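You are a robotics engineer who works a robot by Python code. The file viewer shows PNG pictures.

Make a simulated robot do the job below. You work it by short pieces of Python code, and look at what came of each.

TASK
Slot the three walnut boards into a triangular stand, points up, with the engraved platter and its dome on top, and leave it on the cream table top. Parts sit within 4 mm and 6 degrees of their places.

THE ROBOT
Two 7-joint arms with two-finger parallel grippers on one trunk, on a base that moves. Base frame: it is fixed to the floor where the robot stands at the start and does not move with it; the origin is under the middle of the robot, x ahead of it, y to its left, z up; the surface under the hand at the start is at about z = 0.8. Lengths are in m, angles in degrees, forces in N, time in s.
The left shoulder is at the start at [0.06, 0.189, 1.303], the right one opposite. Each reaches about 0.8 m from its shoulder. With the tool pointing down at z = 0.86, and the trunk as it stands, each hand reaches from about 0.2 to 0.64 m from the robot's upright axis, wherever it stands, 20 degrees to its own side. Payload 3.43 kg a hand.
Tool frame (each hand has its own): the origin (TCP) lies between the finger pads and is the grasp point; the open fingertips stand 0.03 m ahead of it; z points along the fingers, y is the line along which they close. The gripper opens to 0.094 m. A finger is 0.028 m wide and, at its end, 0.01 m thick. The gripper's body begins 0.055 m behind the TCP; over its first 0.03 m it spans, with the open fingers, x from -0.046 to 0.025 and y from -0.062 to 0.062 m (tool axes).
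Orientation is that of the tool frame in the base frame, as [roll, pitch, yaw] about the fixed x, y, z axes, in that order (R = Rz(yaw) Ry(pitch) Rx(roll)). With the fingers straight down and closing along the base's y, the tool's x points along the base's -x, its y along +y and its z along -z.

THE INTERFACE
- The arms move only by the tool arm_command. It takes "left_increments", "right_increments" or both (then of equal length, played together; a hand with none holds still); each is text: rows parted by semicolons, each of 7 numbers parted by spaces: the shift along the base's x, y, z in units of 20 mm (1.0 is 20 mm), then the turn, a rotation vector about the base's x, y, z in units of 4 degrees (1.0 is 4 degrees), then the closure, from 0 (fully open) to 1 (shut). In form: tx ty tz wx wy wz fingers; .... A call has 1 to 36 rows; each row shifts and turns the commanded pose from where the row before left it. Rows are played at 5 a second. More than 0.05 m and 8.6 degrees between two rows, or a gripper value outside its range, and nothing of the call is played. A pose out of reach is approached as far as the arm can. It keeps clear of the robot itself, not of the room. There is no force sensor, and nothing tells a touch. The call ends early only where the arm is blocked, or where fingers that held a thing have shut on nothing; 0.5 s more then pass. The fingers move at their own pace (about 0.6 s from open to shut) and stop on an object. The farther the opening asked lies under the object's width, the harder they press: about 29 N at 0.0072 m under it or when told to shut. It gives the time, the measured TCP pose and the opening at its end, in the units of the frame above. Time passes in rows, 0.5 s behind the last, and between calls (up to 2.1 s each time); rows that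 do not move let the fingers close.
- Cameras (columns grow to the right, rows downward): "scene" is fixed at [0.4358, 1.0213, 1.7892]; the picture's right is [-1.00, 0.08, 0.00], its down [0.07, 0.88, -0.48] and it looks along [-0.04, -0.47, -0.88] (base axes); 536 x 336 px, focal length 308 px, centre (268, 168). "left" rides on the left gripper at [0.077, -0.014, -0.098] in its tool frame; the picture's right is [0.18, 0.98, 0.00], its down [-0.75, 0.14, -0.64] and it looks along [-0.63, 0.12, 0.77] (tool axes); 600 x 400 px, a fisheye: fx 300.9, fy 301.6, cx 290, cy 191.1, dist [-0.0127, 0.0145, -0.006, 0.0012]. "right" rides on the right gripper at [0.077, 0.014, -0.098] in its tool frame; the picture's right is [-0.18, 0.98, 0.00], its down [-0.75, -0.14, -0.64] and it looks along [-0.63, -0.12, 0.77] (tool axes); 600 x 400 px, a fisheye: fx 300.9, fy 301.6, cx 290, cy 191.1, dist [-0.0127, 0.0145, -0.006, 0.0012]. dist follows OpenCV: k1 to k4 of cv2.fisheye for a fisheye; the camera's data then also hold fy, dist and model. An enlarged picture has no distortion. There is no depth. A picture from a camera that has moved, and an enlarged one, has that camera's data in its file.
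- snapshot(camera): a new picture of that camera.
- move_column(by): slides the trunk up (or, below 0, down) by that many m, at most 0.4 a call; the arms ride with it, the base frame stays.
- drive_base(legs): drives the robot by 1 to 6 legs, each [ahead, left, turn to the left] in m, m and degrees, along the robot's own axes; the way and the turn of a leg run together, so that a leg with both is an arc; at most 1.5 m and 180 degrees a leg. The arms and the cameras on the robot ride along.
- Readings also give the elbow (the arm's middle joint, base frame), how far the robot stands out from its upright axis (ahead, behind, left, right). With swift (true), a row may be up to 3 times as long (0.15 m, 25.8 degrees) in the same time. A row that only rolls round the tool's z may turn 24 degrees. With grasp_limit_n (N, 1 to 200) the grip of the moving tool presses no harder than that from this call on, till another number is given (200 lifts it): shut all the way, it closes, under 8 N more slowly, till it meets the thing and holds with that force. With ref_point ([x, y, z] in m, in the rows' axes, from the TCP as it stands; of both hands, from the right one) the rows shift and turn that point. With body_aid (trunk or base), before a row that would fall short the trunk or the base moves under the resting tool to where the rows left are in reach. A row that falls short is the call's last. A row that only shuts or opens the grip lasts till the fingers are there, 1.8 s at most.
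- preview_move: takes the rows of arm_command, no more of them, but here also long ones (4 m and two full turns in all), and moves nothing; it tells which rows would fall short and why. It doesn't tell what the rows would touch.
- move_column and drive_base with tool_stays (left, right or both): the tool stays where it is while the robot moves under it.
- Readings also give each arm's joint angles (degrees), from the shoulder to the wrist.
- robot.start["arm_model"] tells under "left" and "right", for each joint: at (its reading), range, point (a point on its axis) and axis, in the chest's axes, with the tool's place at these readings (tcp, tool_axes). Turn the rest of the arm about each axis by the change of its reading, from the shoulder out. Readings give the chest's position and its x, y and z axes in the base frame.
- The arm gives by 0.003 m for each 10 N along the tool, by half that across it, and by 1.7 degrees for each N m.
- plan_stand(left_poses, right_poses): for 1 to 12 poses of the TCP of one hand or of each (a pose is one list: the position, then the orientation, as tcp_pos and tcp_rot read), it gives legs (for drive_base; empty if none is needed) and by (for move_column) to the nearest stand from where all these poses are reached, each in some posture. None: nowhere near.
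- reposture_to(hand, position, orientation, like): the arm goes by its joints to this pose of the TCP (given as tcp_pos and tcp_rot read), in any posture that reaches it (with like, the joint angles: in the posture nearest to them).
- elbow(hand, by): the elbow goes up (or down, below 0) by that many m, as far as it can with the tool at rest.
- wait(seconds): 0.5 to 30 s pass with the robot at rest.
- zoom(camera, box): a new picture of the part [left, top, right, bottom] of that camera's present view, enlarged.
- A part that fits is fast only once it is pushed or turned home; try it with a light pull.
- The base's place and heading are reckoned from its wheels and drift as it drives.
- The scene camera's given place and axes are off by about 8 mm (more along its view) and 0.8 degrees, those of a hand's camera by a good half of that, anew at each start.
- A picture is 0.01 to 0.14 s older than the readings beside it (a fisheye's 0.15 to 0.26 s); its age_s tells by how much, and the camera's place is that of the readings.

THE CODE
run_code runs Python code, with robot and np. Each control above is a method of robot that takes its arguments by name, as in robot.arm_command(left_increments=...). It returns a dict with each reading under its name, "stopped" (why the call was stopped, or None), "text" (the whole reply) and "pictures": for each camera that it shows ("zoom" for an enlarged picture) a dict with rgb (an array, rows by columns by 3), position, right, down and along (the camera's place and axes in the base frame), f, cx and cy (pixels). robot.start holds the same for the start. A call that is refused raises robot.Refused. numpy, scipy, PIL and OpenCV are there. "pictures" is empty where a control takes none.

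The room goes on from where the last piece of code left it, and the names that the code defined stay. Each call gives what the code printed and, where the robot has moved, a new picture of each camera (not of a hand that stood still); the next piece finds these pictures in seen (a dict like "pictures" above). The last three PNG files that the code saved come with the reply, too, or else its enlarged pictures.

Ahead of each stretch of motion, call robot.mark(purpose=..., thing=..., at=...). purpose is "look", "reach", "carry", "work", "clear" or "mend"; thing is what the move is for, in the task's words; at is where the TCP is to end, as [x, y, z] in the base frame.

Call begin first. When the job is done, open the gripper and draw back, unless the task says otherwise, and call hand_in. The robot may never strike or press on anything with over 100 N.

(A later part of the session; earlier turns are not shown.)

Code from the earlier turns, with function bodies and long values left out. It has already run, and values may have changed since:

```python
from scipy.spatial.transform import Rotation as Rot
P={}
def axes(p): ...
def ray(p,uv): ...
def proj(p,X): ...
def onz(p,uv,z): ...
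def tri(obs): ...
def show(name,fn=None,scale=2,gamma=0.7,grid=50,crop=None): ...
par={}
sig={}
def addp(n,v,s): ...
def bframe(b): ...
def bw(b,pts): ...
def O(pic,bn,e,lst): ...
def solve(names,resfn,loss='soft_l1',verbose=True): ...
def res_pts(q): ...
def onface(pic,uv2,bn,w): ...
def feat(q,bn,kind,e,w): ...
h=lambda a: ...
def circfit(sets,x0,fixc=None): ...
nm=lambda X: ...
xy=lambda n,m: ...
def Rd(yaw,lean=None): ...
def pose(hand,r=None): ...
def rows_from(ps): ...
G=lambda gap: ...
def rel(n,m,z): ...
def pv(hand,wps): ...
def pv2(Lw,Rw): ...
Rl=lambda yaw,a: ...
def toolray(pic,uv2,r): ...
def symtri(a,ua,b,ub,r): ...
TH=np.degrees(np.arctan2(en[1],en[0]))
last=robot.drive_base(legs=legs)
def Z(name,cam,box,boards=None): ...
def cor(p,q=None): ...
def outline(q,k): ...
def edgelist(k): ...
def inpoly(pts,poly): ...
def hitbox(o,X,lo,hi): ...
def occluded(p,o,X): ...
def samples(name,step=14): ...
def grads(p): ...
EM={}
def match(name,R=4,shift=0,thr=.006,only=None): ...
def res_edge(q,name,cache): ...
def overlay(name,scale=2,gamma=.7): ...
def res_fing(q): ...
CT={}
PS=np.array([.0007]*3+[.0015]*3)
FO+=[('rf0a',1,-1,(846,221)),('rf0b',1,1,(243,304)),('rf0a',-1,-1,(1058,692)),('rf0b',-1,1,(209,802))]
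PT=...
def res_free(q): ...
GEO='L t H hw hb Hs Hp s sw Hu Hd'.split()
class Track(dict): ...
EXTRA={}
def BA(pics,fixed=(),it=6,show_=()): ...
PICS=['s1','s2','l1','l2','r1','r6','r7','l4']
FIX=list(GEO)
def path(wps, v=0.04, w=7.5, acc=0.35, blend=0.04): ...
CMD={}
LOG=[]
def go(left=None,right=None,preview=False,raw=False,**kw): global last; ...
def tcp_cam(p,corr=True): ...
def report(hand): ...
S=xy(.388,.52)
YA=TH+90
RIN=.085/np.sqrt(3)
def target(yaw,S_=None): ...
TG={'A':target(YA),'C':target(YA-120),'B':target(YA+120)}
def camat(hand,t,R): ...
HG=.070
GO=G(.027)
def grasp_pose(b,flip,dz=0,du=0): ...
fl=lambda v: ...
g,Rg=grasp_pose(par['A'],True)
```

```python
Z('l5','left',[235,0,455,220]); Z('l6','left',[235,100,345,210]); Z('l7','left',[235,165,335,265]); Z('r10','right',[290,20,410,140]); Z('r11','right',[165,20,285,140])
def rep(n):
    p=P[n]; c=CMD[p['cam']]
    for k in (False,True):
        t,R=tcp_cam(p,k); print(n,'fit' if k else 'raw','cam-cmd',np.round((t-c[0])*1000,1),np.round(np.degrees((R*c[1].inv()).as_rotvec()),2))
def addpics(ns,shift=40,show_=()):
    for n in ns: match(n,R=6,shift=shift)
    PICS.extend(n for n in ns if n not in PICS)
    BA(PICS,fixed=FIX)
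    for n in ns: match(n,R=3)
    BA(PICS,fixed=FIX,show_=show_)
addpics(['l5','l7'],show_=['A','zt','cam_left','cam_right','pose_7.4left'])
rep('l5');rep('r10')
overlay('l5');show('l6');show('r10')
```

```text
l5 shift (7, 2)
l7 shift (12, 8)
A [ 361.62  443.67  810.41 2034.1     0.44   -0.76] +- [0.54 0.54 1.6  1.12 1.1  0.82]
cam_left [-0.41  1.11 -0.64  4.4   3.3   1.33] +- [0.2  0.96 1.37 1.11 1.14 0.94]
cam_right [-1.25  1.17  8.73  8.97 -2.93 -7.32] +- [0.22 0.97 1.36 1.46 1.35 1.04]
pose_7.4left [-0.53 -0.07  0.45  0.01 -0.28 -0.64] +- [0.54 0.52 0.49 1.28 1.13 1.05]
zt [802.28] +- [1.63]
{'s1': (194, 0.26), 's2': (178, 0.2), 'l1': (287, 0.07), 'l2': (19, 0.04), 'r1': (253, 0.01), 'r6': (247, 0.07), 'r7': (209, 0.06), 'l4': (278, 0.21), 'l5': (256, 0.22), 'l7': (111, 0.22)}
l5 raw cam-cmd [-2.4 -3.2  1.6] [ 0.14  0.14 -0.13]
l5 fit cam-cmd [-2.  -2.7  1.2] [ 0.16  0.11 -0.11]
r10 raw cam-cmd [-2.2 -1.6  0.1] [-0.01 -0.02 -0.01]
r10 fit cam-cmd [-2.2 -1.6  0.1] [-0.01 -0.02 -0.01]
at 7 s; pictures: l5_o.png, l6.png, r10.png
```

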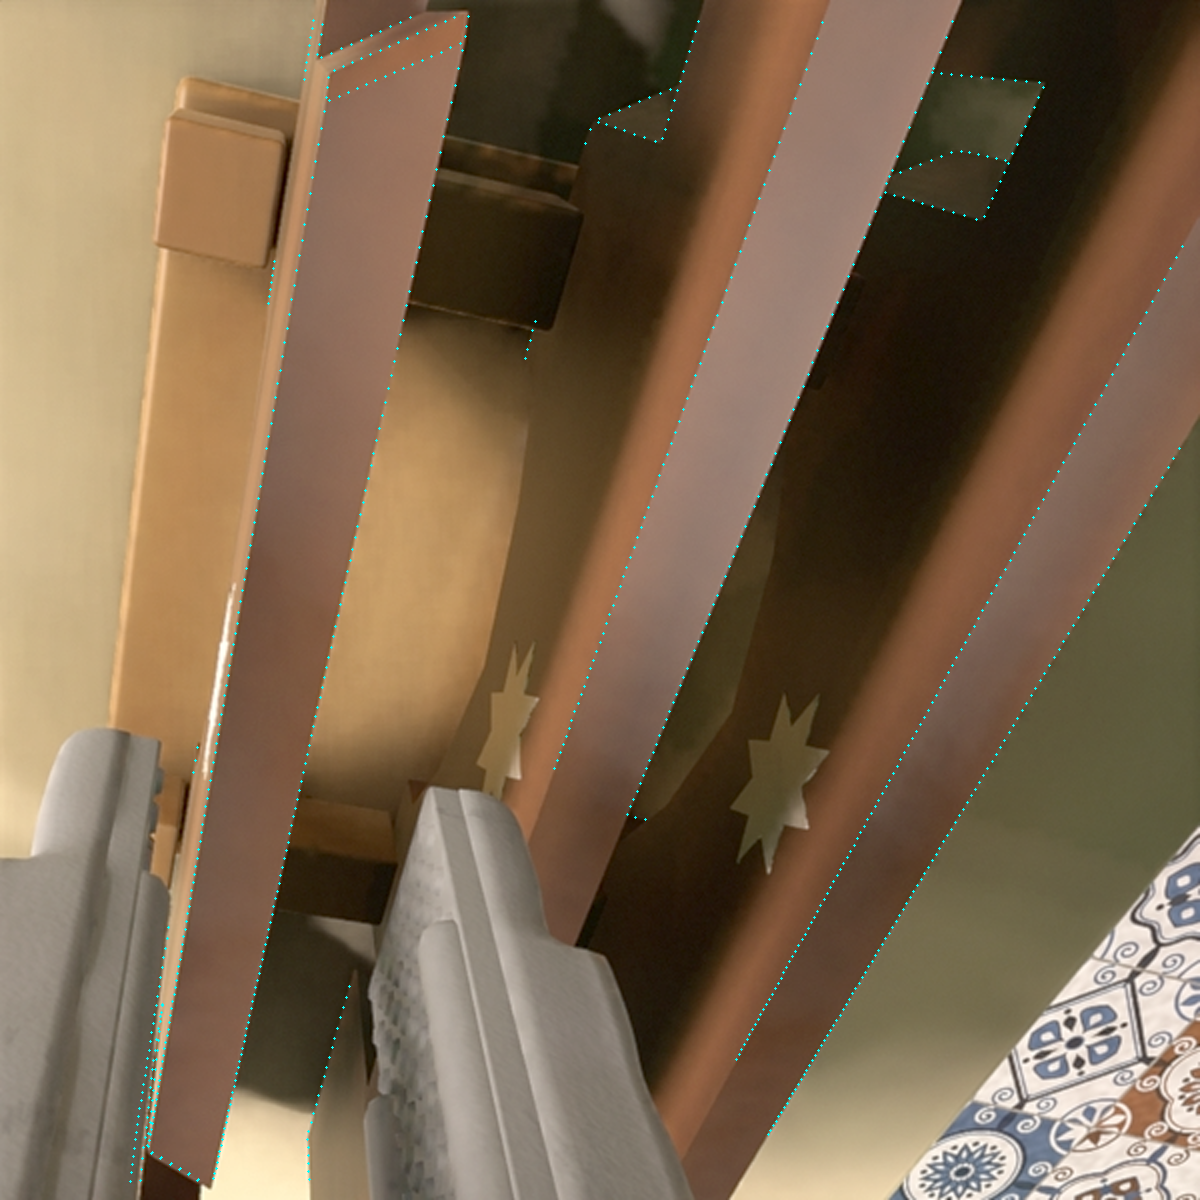

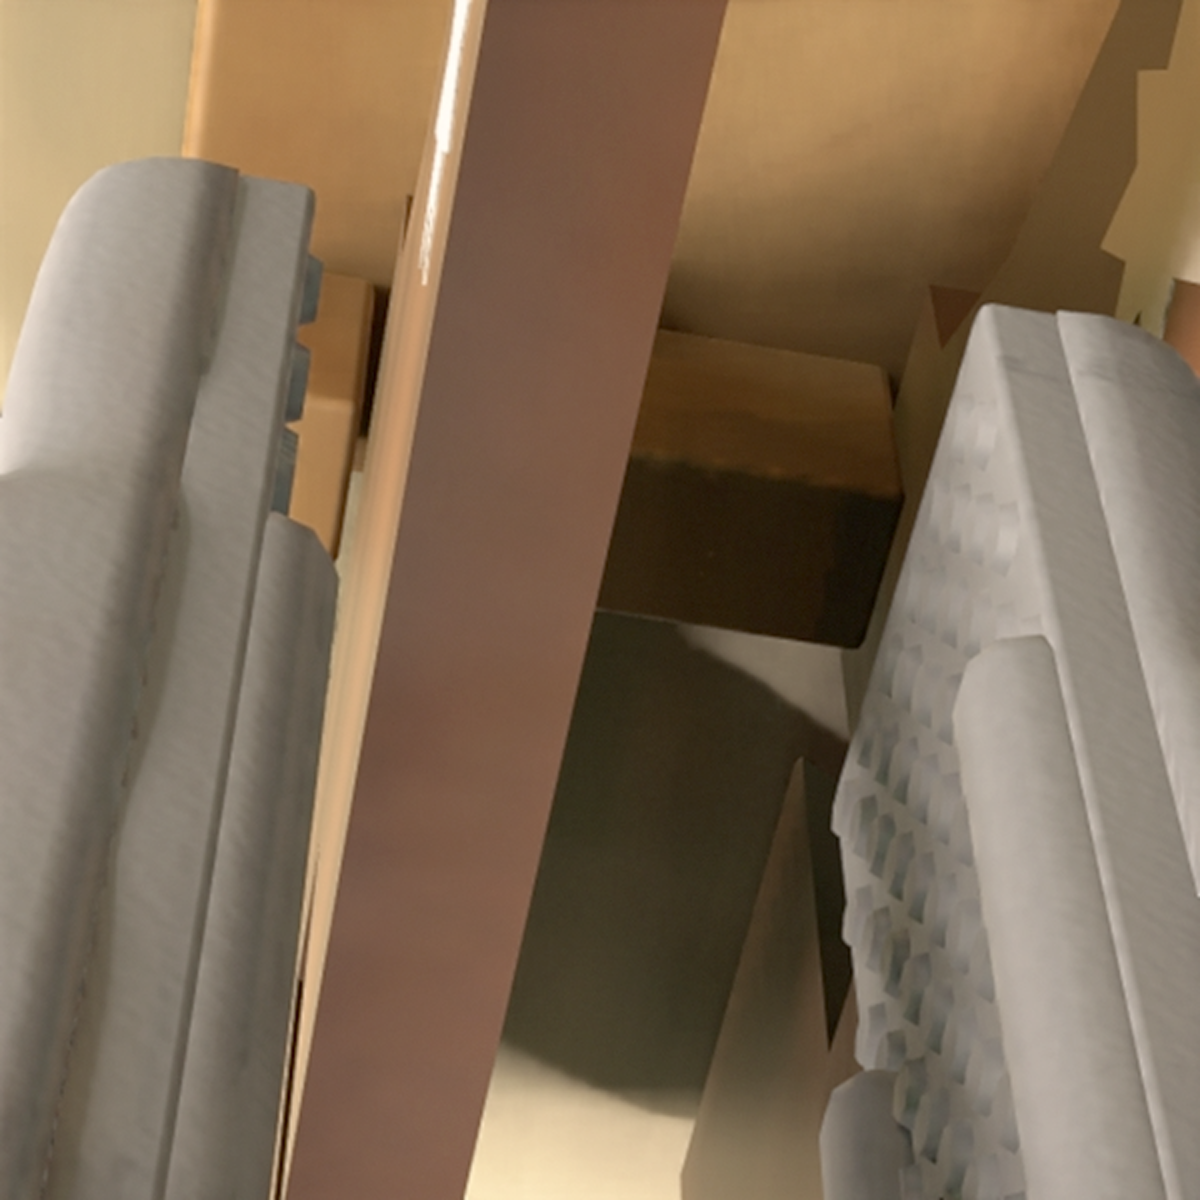

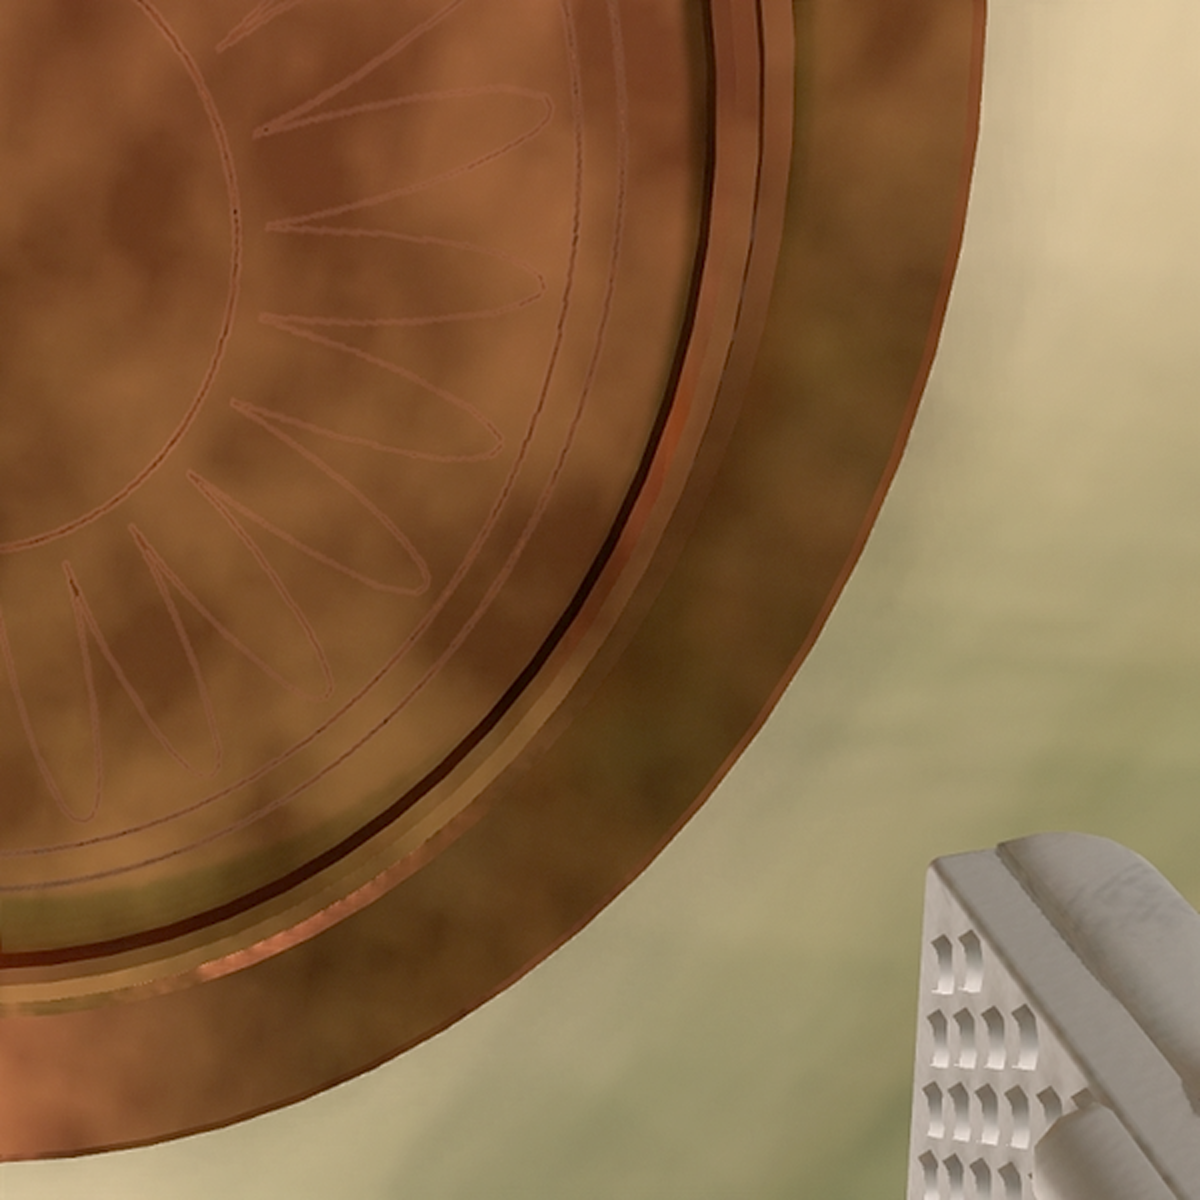

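```python
FO+=[('l6',1,-1,(312,190)),('l6',1,1,(984,305))]
BA(PICS,fixed=FIX,show_=['A','zt','cam_left','cam_right','f_tip']); print(res_fing(par)*1.5)
def sync(n):
    p=P[n]; t,R=tcp_cam(p); CMD[p['cam']]=(t,R,CMD[p['cam']][2])
sync('l5'); sync('r10')
g,Rg=grasp_pose(par['A'],True)
ps=path([CMD['left'],(g+[0,0,.052],Rg,GO,.6),(g,Rg,GO,.5)])[1:]+[(g,Rg,1.)]
go(left=ps,raw=True)
```

```text
A [ 362.07  444.37  808.84 2033.5     0.5    -0.78] +- [0.51 0.49 1.52 1.1  1.1  0.82]
cam_left [-0.31  1.2   1.53  4.25  2.98  1.71] +- [0.18 0.96 1.19 1.11 1.11 0.92]
cam_right [-1.17  1.23 10.84  8.83 -3.31 -7.07] +- [0.22 0.96 1.18 1.46 1.34 1.04]
f_tip [13.79  1.13 28.78] +- [0.07 0.13 1.49]
zt [800.71] +- [1.55]
{'s1': (194, 0.26), 's2': (178, 0.21), 'l1': (287, 0.07), 'l2': (19, 0.04), 'r1': (253, 0.01), 'r6': (247, 0.07), 'r7': (209, 0.06), 'l4': (278, 0.21), 'l5': (256, 0.22), 'l7': (111, 0.22)}
[-0.1468  0.8867 -0.5386  0.2598 -0.5277 -0.6574 -0.3884  0.0848 -0.3228  0.5848 -1.7071 -0.7658  1.6411 -0.686   0.5636  1.1323 -0.2551 -0.4247  2.1051
  0.4923]
rows 7 stopped None clock 10.0
left [0.3619 0.4443 0.8765] gap 0.0161 read-cmd [-0.2 -0.1 -2.3] [ 0.13  0.18 -0.01] [-18.4, 41.5, 60.8, 73.6, -2.4, 4.0, 115.7]
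at 10 s; pictures: scene, left
```

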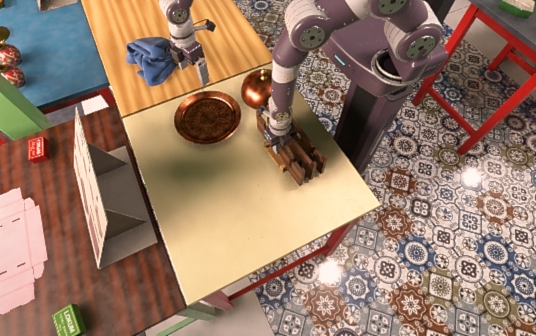

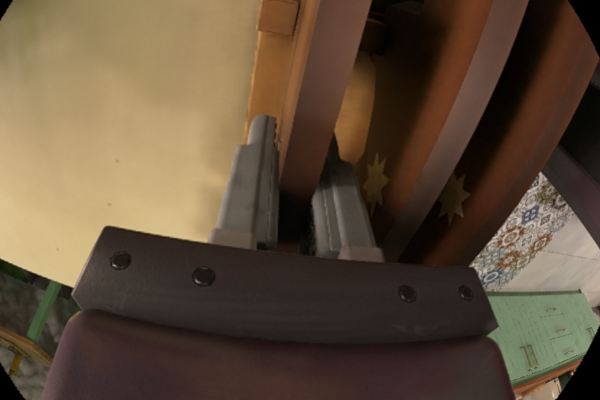

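```python
BS=np.array([.02,.02,.02,.1,.05,.05])
addp('A1',par['A'],BS); BOARDS=['A1','B','C']
Z('l8','left',[235,0,455,220]); Z('l9','left',[225,105,385,265]); Z('s8','scene',[255,135,344,191]); Z('l10','left',[245,0,425,60])
addpics(['l8','s8','l10'],show_=['A','A1','zt','cam_left'])
rep('l8')
def inhand(bn,pic):
    t,R=tcp_cam(P[pic]); o,Rb=bframe(par[bn]); return R.inv().apply(o-t),R.inv()*Rot.from_matrix(Rb)
o,Rb=inhand('A1','l8'); print(o*1000,Rb.as_euler('xyz',degrees=True))
overlay('l10');show('l9');overlay('s8')
```

```text
l8 shift (-2, 16)
s8 shift (0, 0)
l10 shift (4, -7)
A [ 362.16  444.17  808.99 2033.35    0.31   -0.51] +- [0.42 0.42 1.51 1.05 0.94 0.77]
A1 [ 362.16  444.13  808.87 2033.12    2.21   -0.62] +- [0.42 0.42 1.51 1.13 1.09 1.  ]
cam_left [-0.25  1.12  1.68  4.06  2.62  1.62] +- [0.17 0.95 1.18 0.92 1.04 0.88]
zt [800.89] +- [1.54]
{'s1': (194, 0.25), 's2': (178, 0.21), 'l1': (287, 0.07), 'l2': (19, 0.04), 'r1': (253, 0.01), 'r6': (247, 0.08), 'r7': (209, 0.06), 'l4': (278, 0.21), 'l5': (256, 0.22), 'l7': (111, 0.21), 'l8': (160, 0.1), 's8': (152, 0.23), 'l10': (157, 0.05)}
l8 raw cam-cmd [-0.3  0.4 -0.6] [ 0.1   0.18 -0.07]
l8 fit cam-cmd [-0.4  0.9 -1.6] [ 0.13  0.16 -0.08]
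[ 1.5073 -0.0135 68.393 ] [-179.9589   -0.1573  179.9462]
at 10 s; pictures: l10_o.png, l9.png, s8_o.png
```

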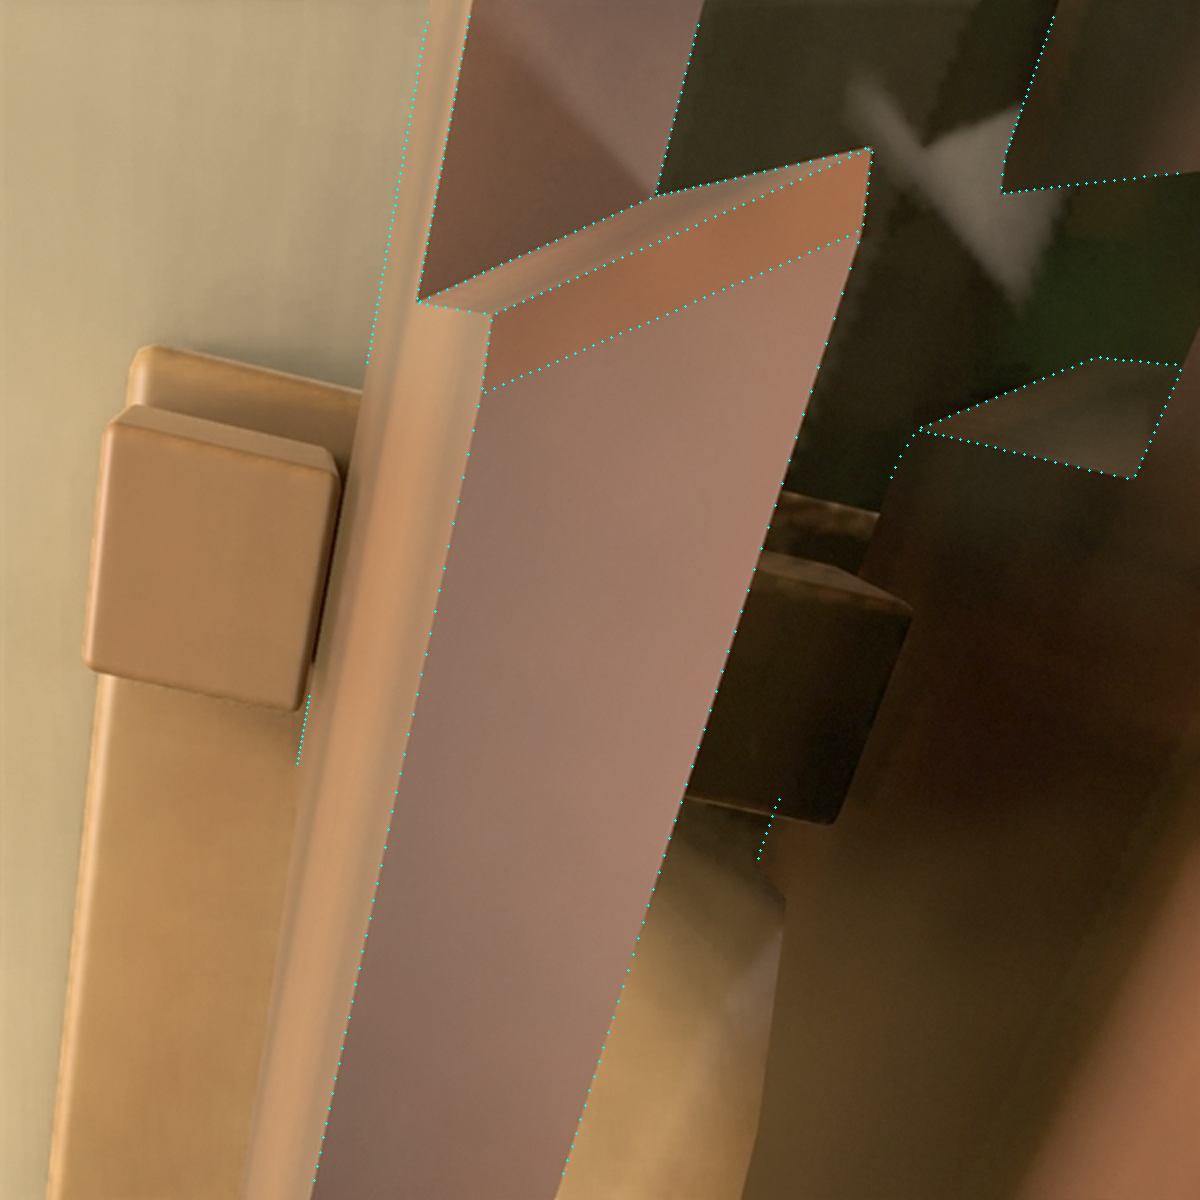

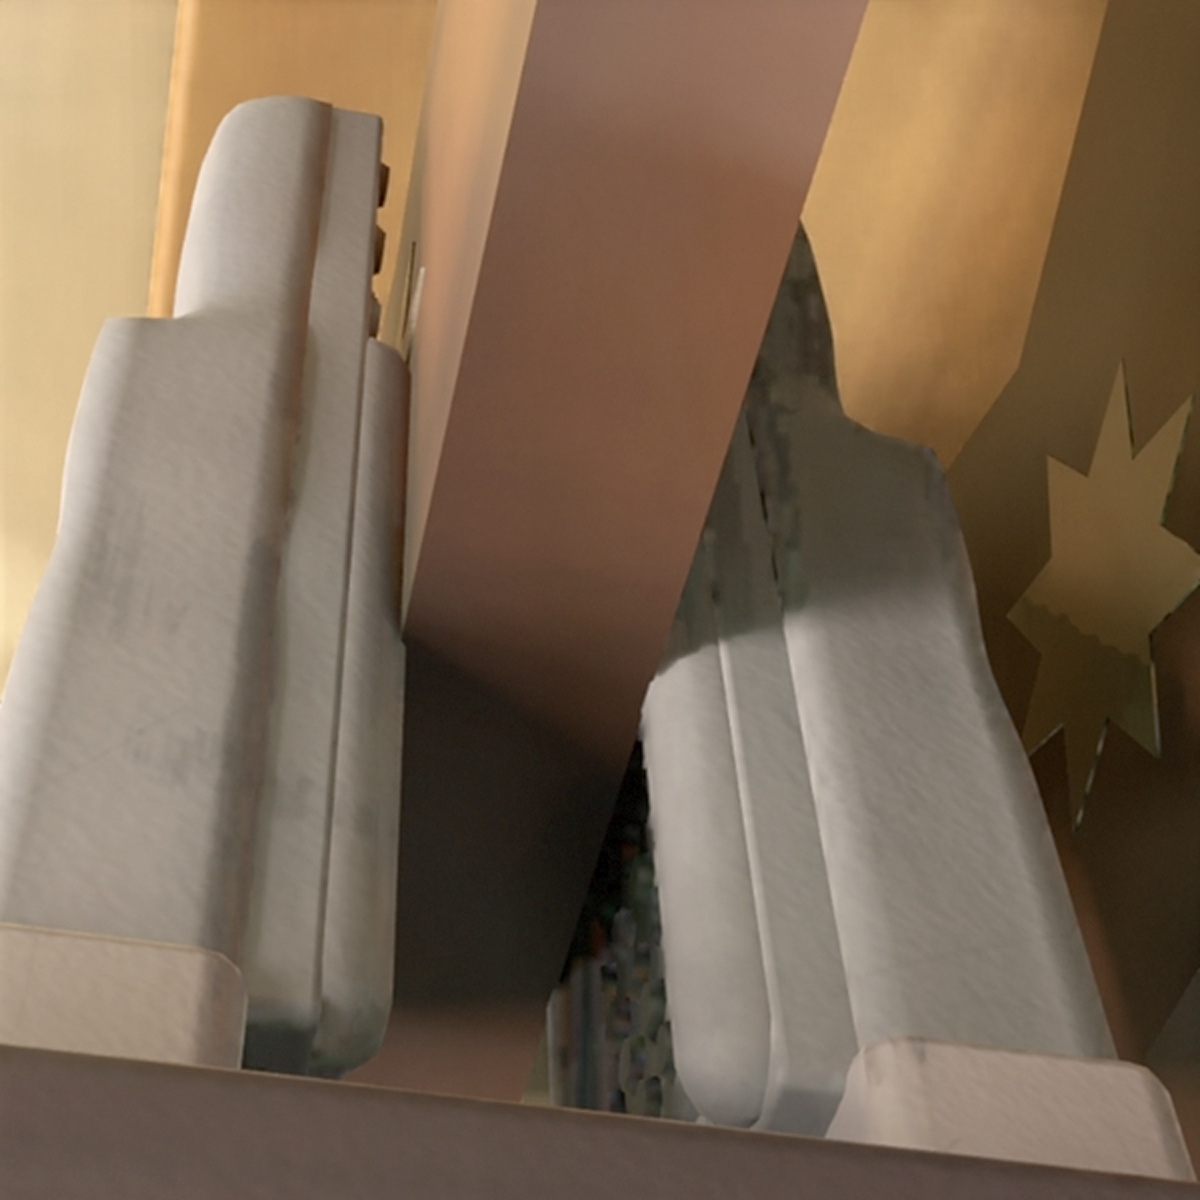

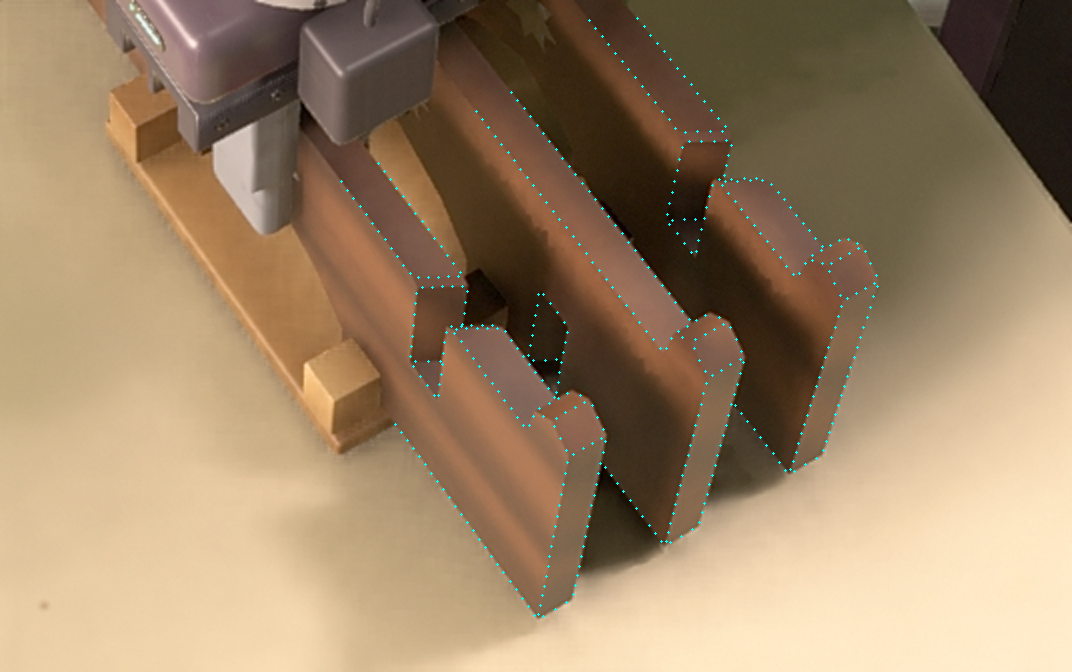

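```python
def tcp_for(b,ih,dz=0):
    o,Rb=bframe(b); R=Rot.from_matrix(Rb)*ih[1].inv(); return o+[0,0,dz]-R.apply(ih[0]),R
sync('l8'); IH=inhand('A1','l8')
t,R=tcp_for(TG['A'],IH); c=CMD['left']
robot.mark(purpose='carry',thing='walnut board with both slots up',at=fl(t))
go(left=[(c[0]+[0,0,.055],c[1],1.,.5,.025),(t+[0,0,.06],R,1.,.8,.03),(t+[0,0,.004],R,1.,.45)])
def held(bn,hand='left'):
    t,R,_=CMD[hand]; Rb=(R*IH[1]); yaw=Rb.as_euler('xyz')[2]; rv=(Rot.from_euler('z',-yaw)*Rb).as_rotvec()
    addp(bn,np.r_[t+R.apply(IH[0]),yaw,rv[:2]],BS)
held('A2'); BOARDS=['A2','B','C']
def ZS(name,X,wd=89):
    u=proj(cor(P['0scene']),X)[0]; return Z(name,'scene',[u[0]-wd/2,u[1]-wd*.3135,u[0]+wd/2,u[1]+wd*.3135])
def ZH(name,hand,X,wd=100):
    u=proj(camat(hand,*CMD[hand][:2]),X)[0]; u=np.clip(u,[wd/2,wd/2],[600-wd/2,400-wd/2]); return Z(name,hand,[u[0]-wd/2,u[1]-wd/2,u[0]+wd/2,u[1]+wd/2])
ZS('s9',bw(par['A2'],[.1,0,.05])); ZS('s10',bw(par['A2'],[-.1,0,.05])); Z('l11','left',[245,0,425,60]); Z('l12','left',[430,20,600,190]); ZH('r12','right',bw(par['A2'],[0,0,.05]),120)
addpics(['s9','l11','l12','r12'],shift=25,show_=['A2','zt'])
print(TG['A']*1000); rep('l11'); o,Rb=inhand('A2','l11'); print(o*1000,Rb.as_euler('xyz',degrees=True))
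overlay('s9');overlay('r12');overlay('l12')
```

```text
rows 11 stopped None clock 12.8
left [0.4357 0.5659 0.8741] gap 0.0161 read-cmd [ 0.2 -0.2  0. ] [-0.2   0.07  0.23] [-1.5, 54.6, 48.9, 55.6, -0.1, 20.8, 92.1]
s9 shift (-1, 2)
l11 shift (0, 5)
l12 shift (0, 2)
r12 shift (4, -6)
A2 [ 436.4   565.72  806.72 1955.19    2.5     2.22] +- [0.36 0.38 1.52 1.06 1.11 1.19]
zt [800.89] +- [1.53]
{'s1': (194, 0.25), 's2': (178, 0.2), 'l1': (287, 0.08), 'l2': (19, 0.04), 'r1': (253, 0.01), 'r6': (247, 0.07), 'r7': (209, 0.06), 'l4': (278, 0.2), 'l5': (256, 0.22), 'l7': (111, 0.21), 'l8': (160, 0.1), 's8': (152, 0.21), 'l10': (157, 0.06), 's9': (54, 0.23), 'l11': (136, 0.22), 'l12': (144, 0.24), 'r12': (149, 0.03)}
[ 436.0102  564.8972  801.6628 1951.7595    0.        0.    ]
l11 raw cam-cmd [-0.3  0.3  0.6] [-0.21  0.07  0.26]
l11 fit cam-cmd [0.5 1.1 1.2] [-0.18  0.09  0.23]
[ 1.4993  0.0298 68.5273] [-179.97     -0.1504  179.9777]
at 13 s; pictures: scene, left, s9_o.png, r12_o.png, l12_o.png
```

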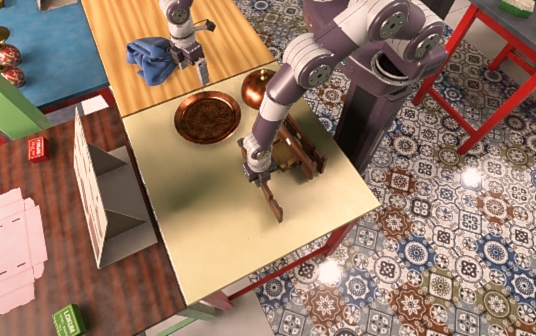

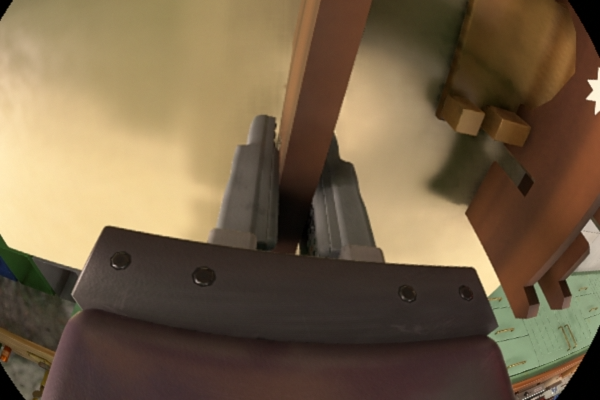

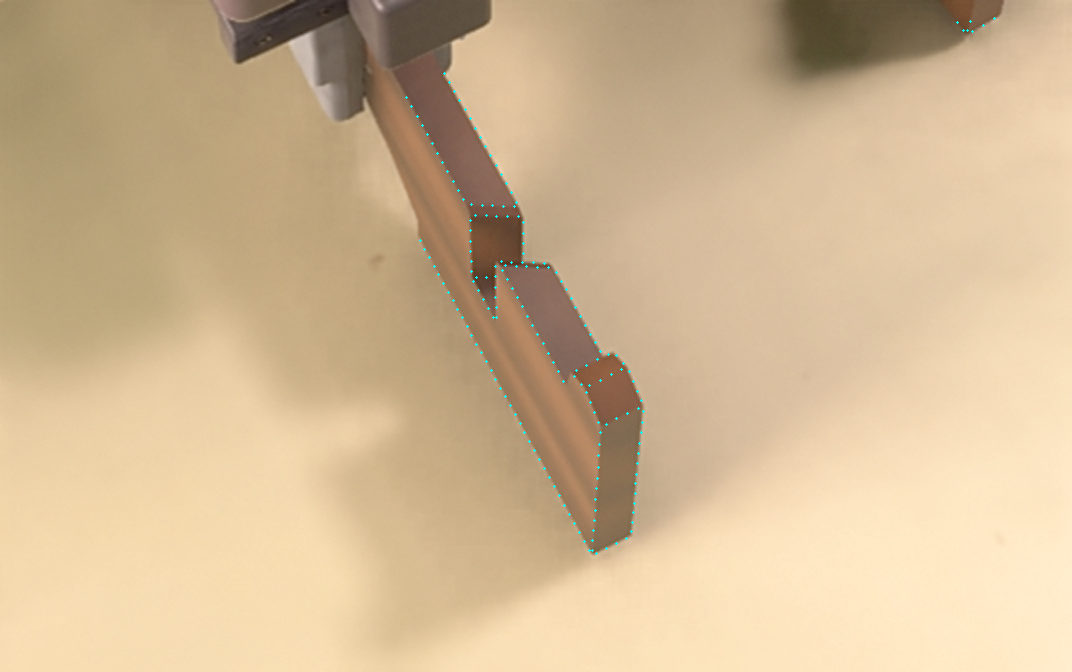

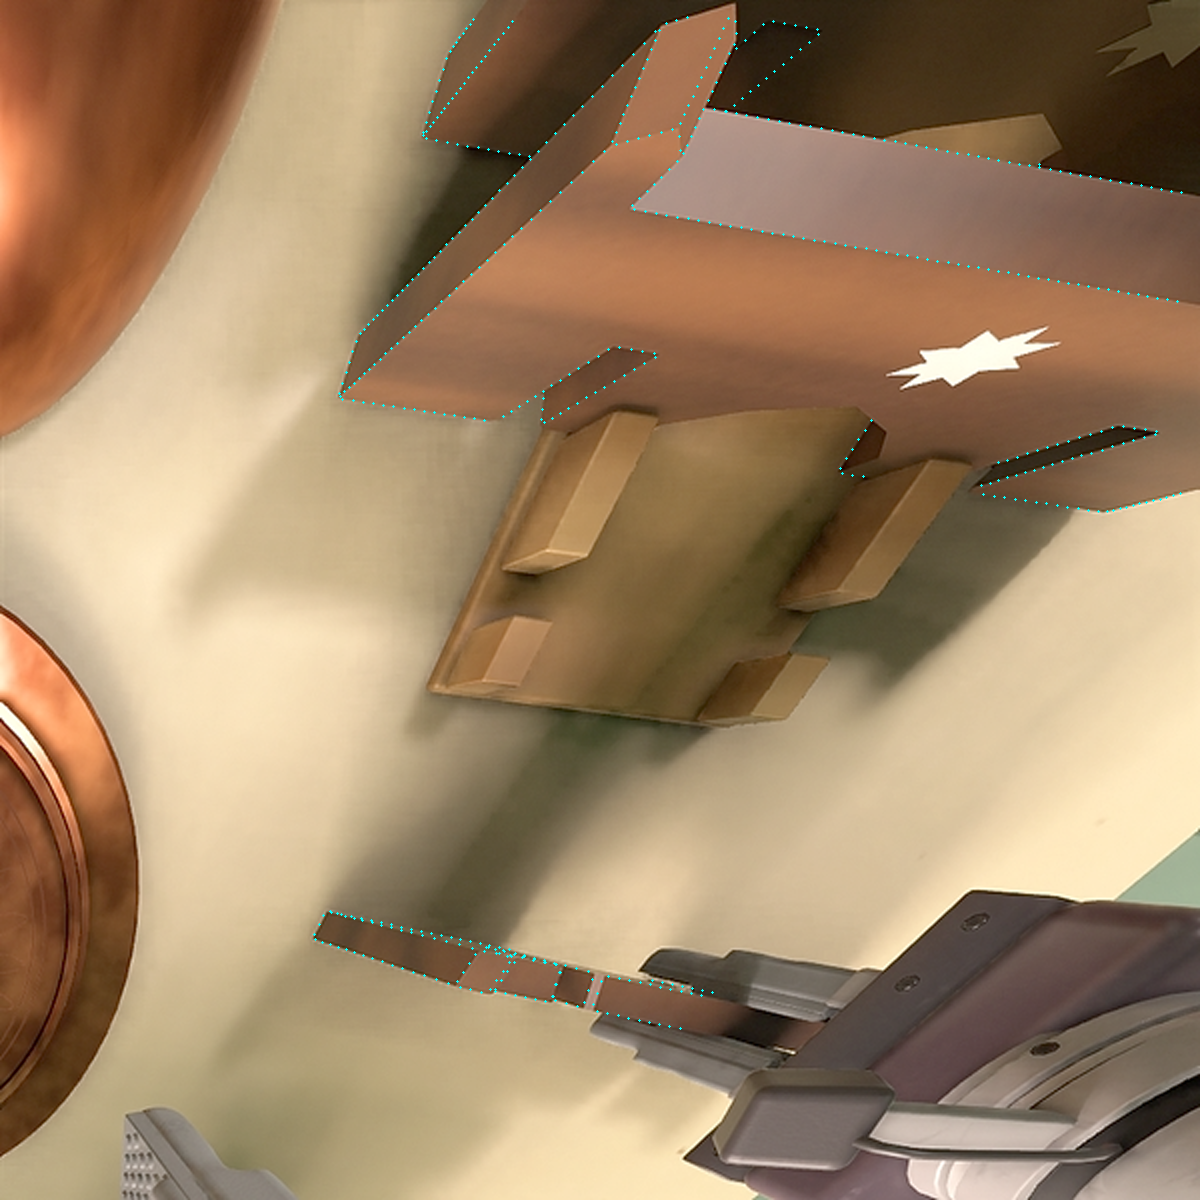

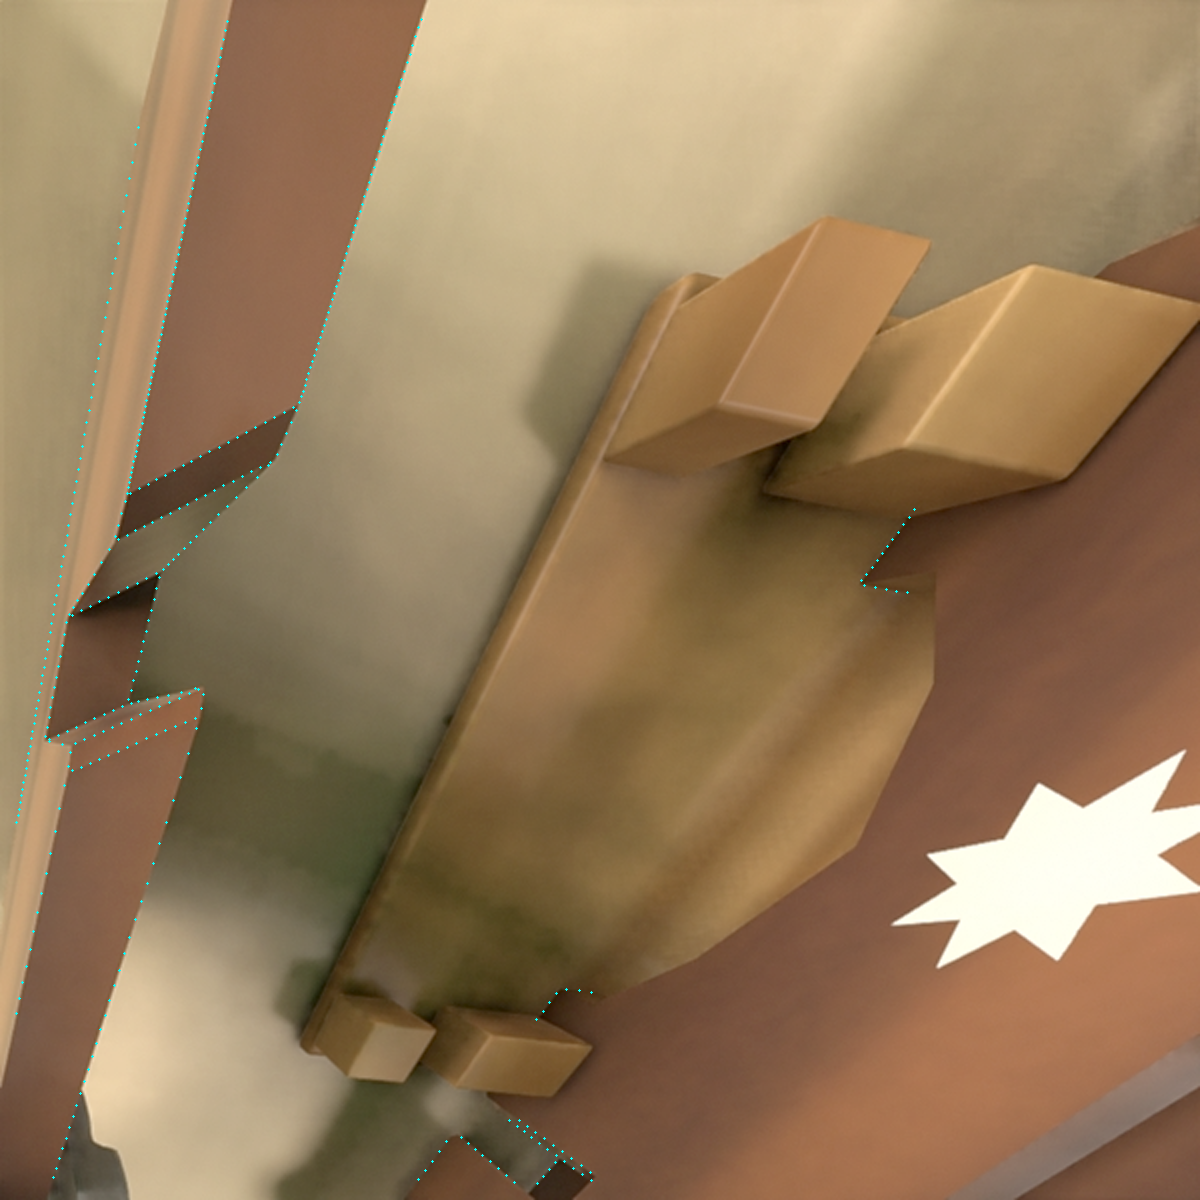

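```python
sync('l11'); IH=inhand('A2','l11')
b=np.r_[par['A2'][:2],par['zt'][0]-.0006,par['A2'][3],0,0]
t,R=tcp_for(b,IH)
go(left=path([CMD['left'],(t,R,1.,.08)])[1:]+[(t,R,1.)],raw=True)
held('A3'); BOARDS=['A3','B','C']
ZS('s11',bw(par['A3'],[.1,0,.05])); Z('l13','left',[245,0,425,60]); Z('l14','left',[430,20,600,190])
addpics(['s11','l13','l14'],shift=25,show_=['A3','zt']); rep('l13')
if par['A3'][2]-par['zt'][0]<.001:
    robot.mark(purpose='clear',thing='walnut board with both slots up',at=fl(t+[0,0,.09]))
    go(left=[(t,R,G(.019)),(t,R,GO)],raw=True)
    g,Rg=grasp_pose(par['C'],True)
    robot.mark(purpose='reach',thing='walnut board with one slot up and one down',at=fl(g))
    go(left=[(t+[0,0,.095],R,GO,.6,.03),(g+[0,0,.08],Rg,GO)])
```

```text
rows 4 stopped None clock 13.8
left [0.4369 0.5658 0.8688] gap 0.0161 read-cmd [ 1.  -1.1 -0. ] [ 0.09 -0.36  0.1 ] [-1.7, 55.7, 48.9, 55.0, -0.4, 19.9, 92.5]
s11 shift (-1, -2)
l13 shift (0, 13)
l14 shift (4, -9)
A3 [ 436.11  565.66  802.85 1954.6     7.8     0.75] +- [0.36 0.49 1.54 1.44 1.25 2.58]
zt [800.79] +- [1.53]
{'s1': (194, 0.25), 's2': (178, 0.2), 'l1': (287, 0.08), 'l2': (19, 0.04), 'r1': (253, 0.01), 'r6': (247, 0.07), 'r7': (209, 0.06), 'l4': (278, 0.21), 'l5': (256, 0.23), 'l7': (111, 0.2), 'l8': (160, 0.09), 's8': (152, 0.22), 'l10': (157, 0.05), 's9': (54, 0.21), 'l11': (136, 0.22), 'l12': (144, 0.24), 'r12': (149, 0.02), 's11': (51, 0.34), 'l13': (87, 0.2), 'l14': (103, 0.15)}
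l13 raw cam-cmd [ 0.6 -1.7  1. ] [ 0.06 -0.34  0.04]
l13 fit cam-cmd [ 1.5 -1.9  2.9] [ 0.15 -0.44 -0.03]
at 14 s; pictures: scene, left, 082_zoom.png, 083_zoom.png, 084_zoom.png
```

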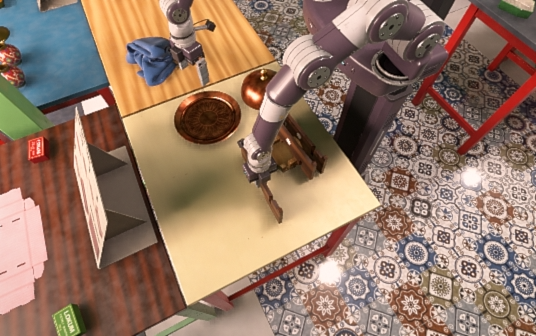

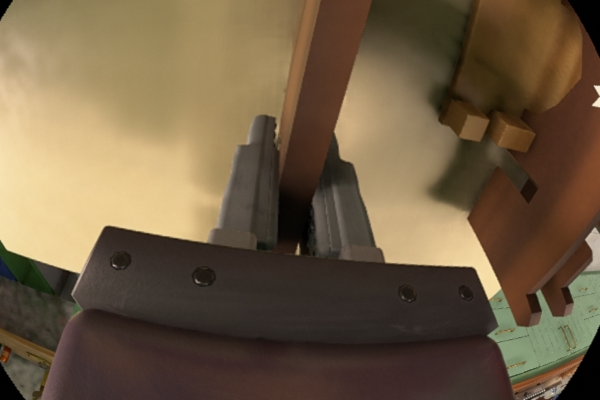

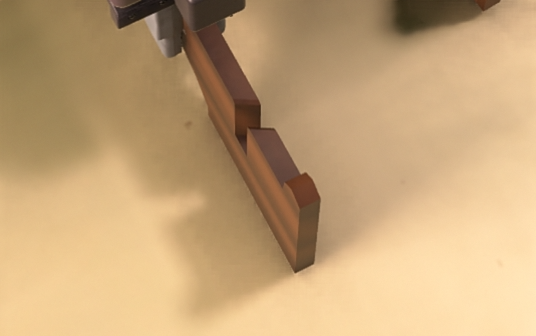

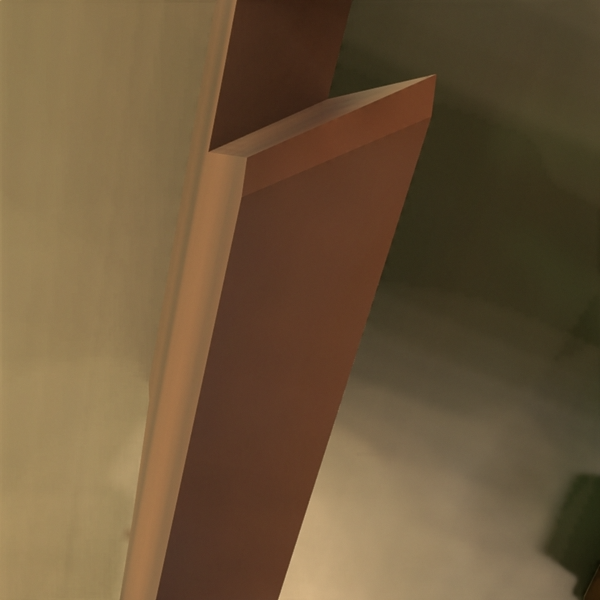

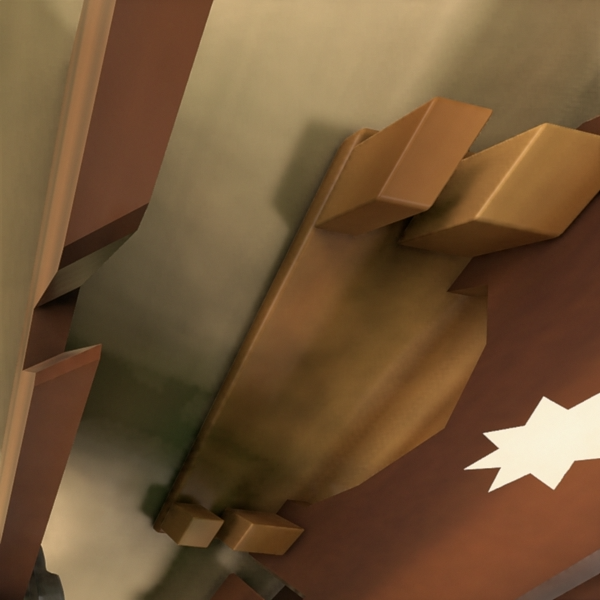

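```python
def refit(ns,show_=()):
    for R_ in (8,3):
        for n in ns: match(n,R=R_)
        BA(PICS,fixed=FIX,show_=show_ if R_==3 else ())
refit(['s11','l13','l14'],['A3','A2','B','zt']); rep('l13'); o,Rb=inhand('A3','l13'); print(o*1000,Rb.as_euler('xyz',degrees=True))
print(res_free(par))
X=onz(cor(P['s9']),h((376,260)),.802); print(X,[ (n,proj(cor(P[n]),X)*2) for n in ('l11','l13','lf0b','l4','l1','s2','s8','l7')])
show('l13'); overlay('s11'); overlay('l14')
```

```text
A2 [ 436.11  565.82  806.5  1955.65    2.9     2.54] +- [0.33 0.36 1.51 1.05 1.1  1.18]
A3 [ 435.72  562.9   801.15 1956.64   18.84   18.96] +- [0.35 0.42 1.55 1.25 1.34 1.48]
B [ 321.25  423.89  808.92 2033.55    0.82   -0.02] +- [0.32 0.34 1.49 0.88 0.81 0.68]
zt [800.85] +- [1.53]
{'s1': (194, 0.25), 's2': (178, 0.2), 'l1': (287, 0.07), 'l2': (19, 0.05), 'r1': (253, 0.01), 'r6': (247, 0.07), 'r7': (209, 0.06), 'l4': (278, 0.21), 'l5': (256, 0.23), 'l7': (111, 0.2), 'l8': (160, 0.09), 's8': (152, 0.21), 'l10': (157, 0.06), 's9': (54, 0.19), 'l11': (136, 0.22), 'l12': (144, 0.24), 'r12': (149, 0.03), 's11': (53, 0.54), 'l13': (81, 0.22), 'l14': (121, 0.26)}
l13 raw cam-cmd [ 0.6 -1.7  1. ] [ 0.06 -0.34  0.04]
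l13 fit cam-cmd [ 1.6 -2.6  2.8] [ 0.2  -0.42 -0.07]
[ 0.8904  2.7859 70.4117] [-178.4255   -1.2676  179.8091]
[ 0.1035 -0.0932 -0.0677  0.0738  0.686  -0.4598 -0.3194  0.3133 -0.0384 -0.0632  0.1711  0.1898  0.4625  0.8269 -0.0861 -0.1435 -0.2751  0.4611  0.223
  0.5854  0.2047  0.9088 -0.5708 -0.5373 -0.086  -0.2108]
[0.4391 0.6095 0.802 ] [('l11', array([[  72.82  , 1429.0894]])), ('l13', array([[  78.9327, 1465.7872]])), ('lf0b', array([[-473.4575,  841.3255]])), ('l4', array([[1150.3493, 1099.5873]])), ('l1', array([[ 848.0236, 1348.3519]])), ('s2', array([[ 76.5091, 770.1809]])), ('s8', array([[ 76.5091, 770.1809]])), ('l7', array([[-1273.8533,  -104.7577]]))]
at 14 s; pictures: l13.png, s11_o.png, l14_o.png
```

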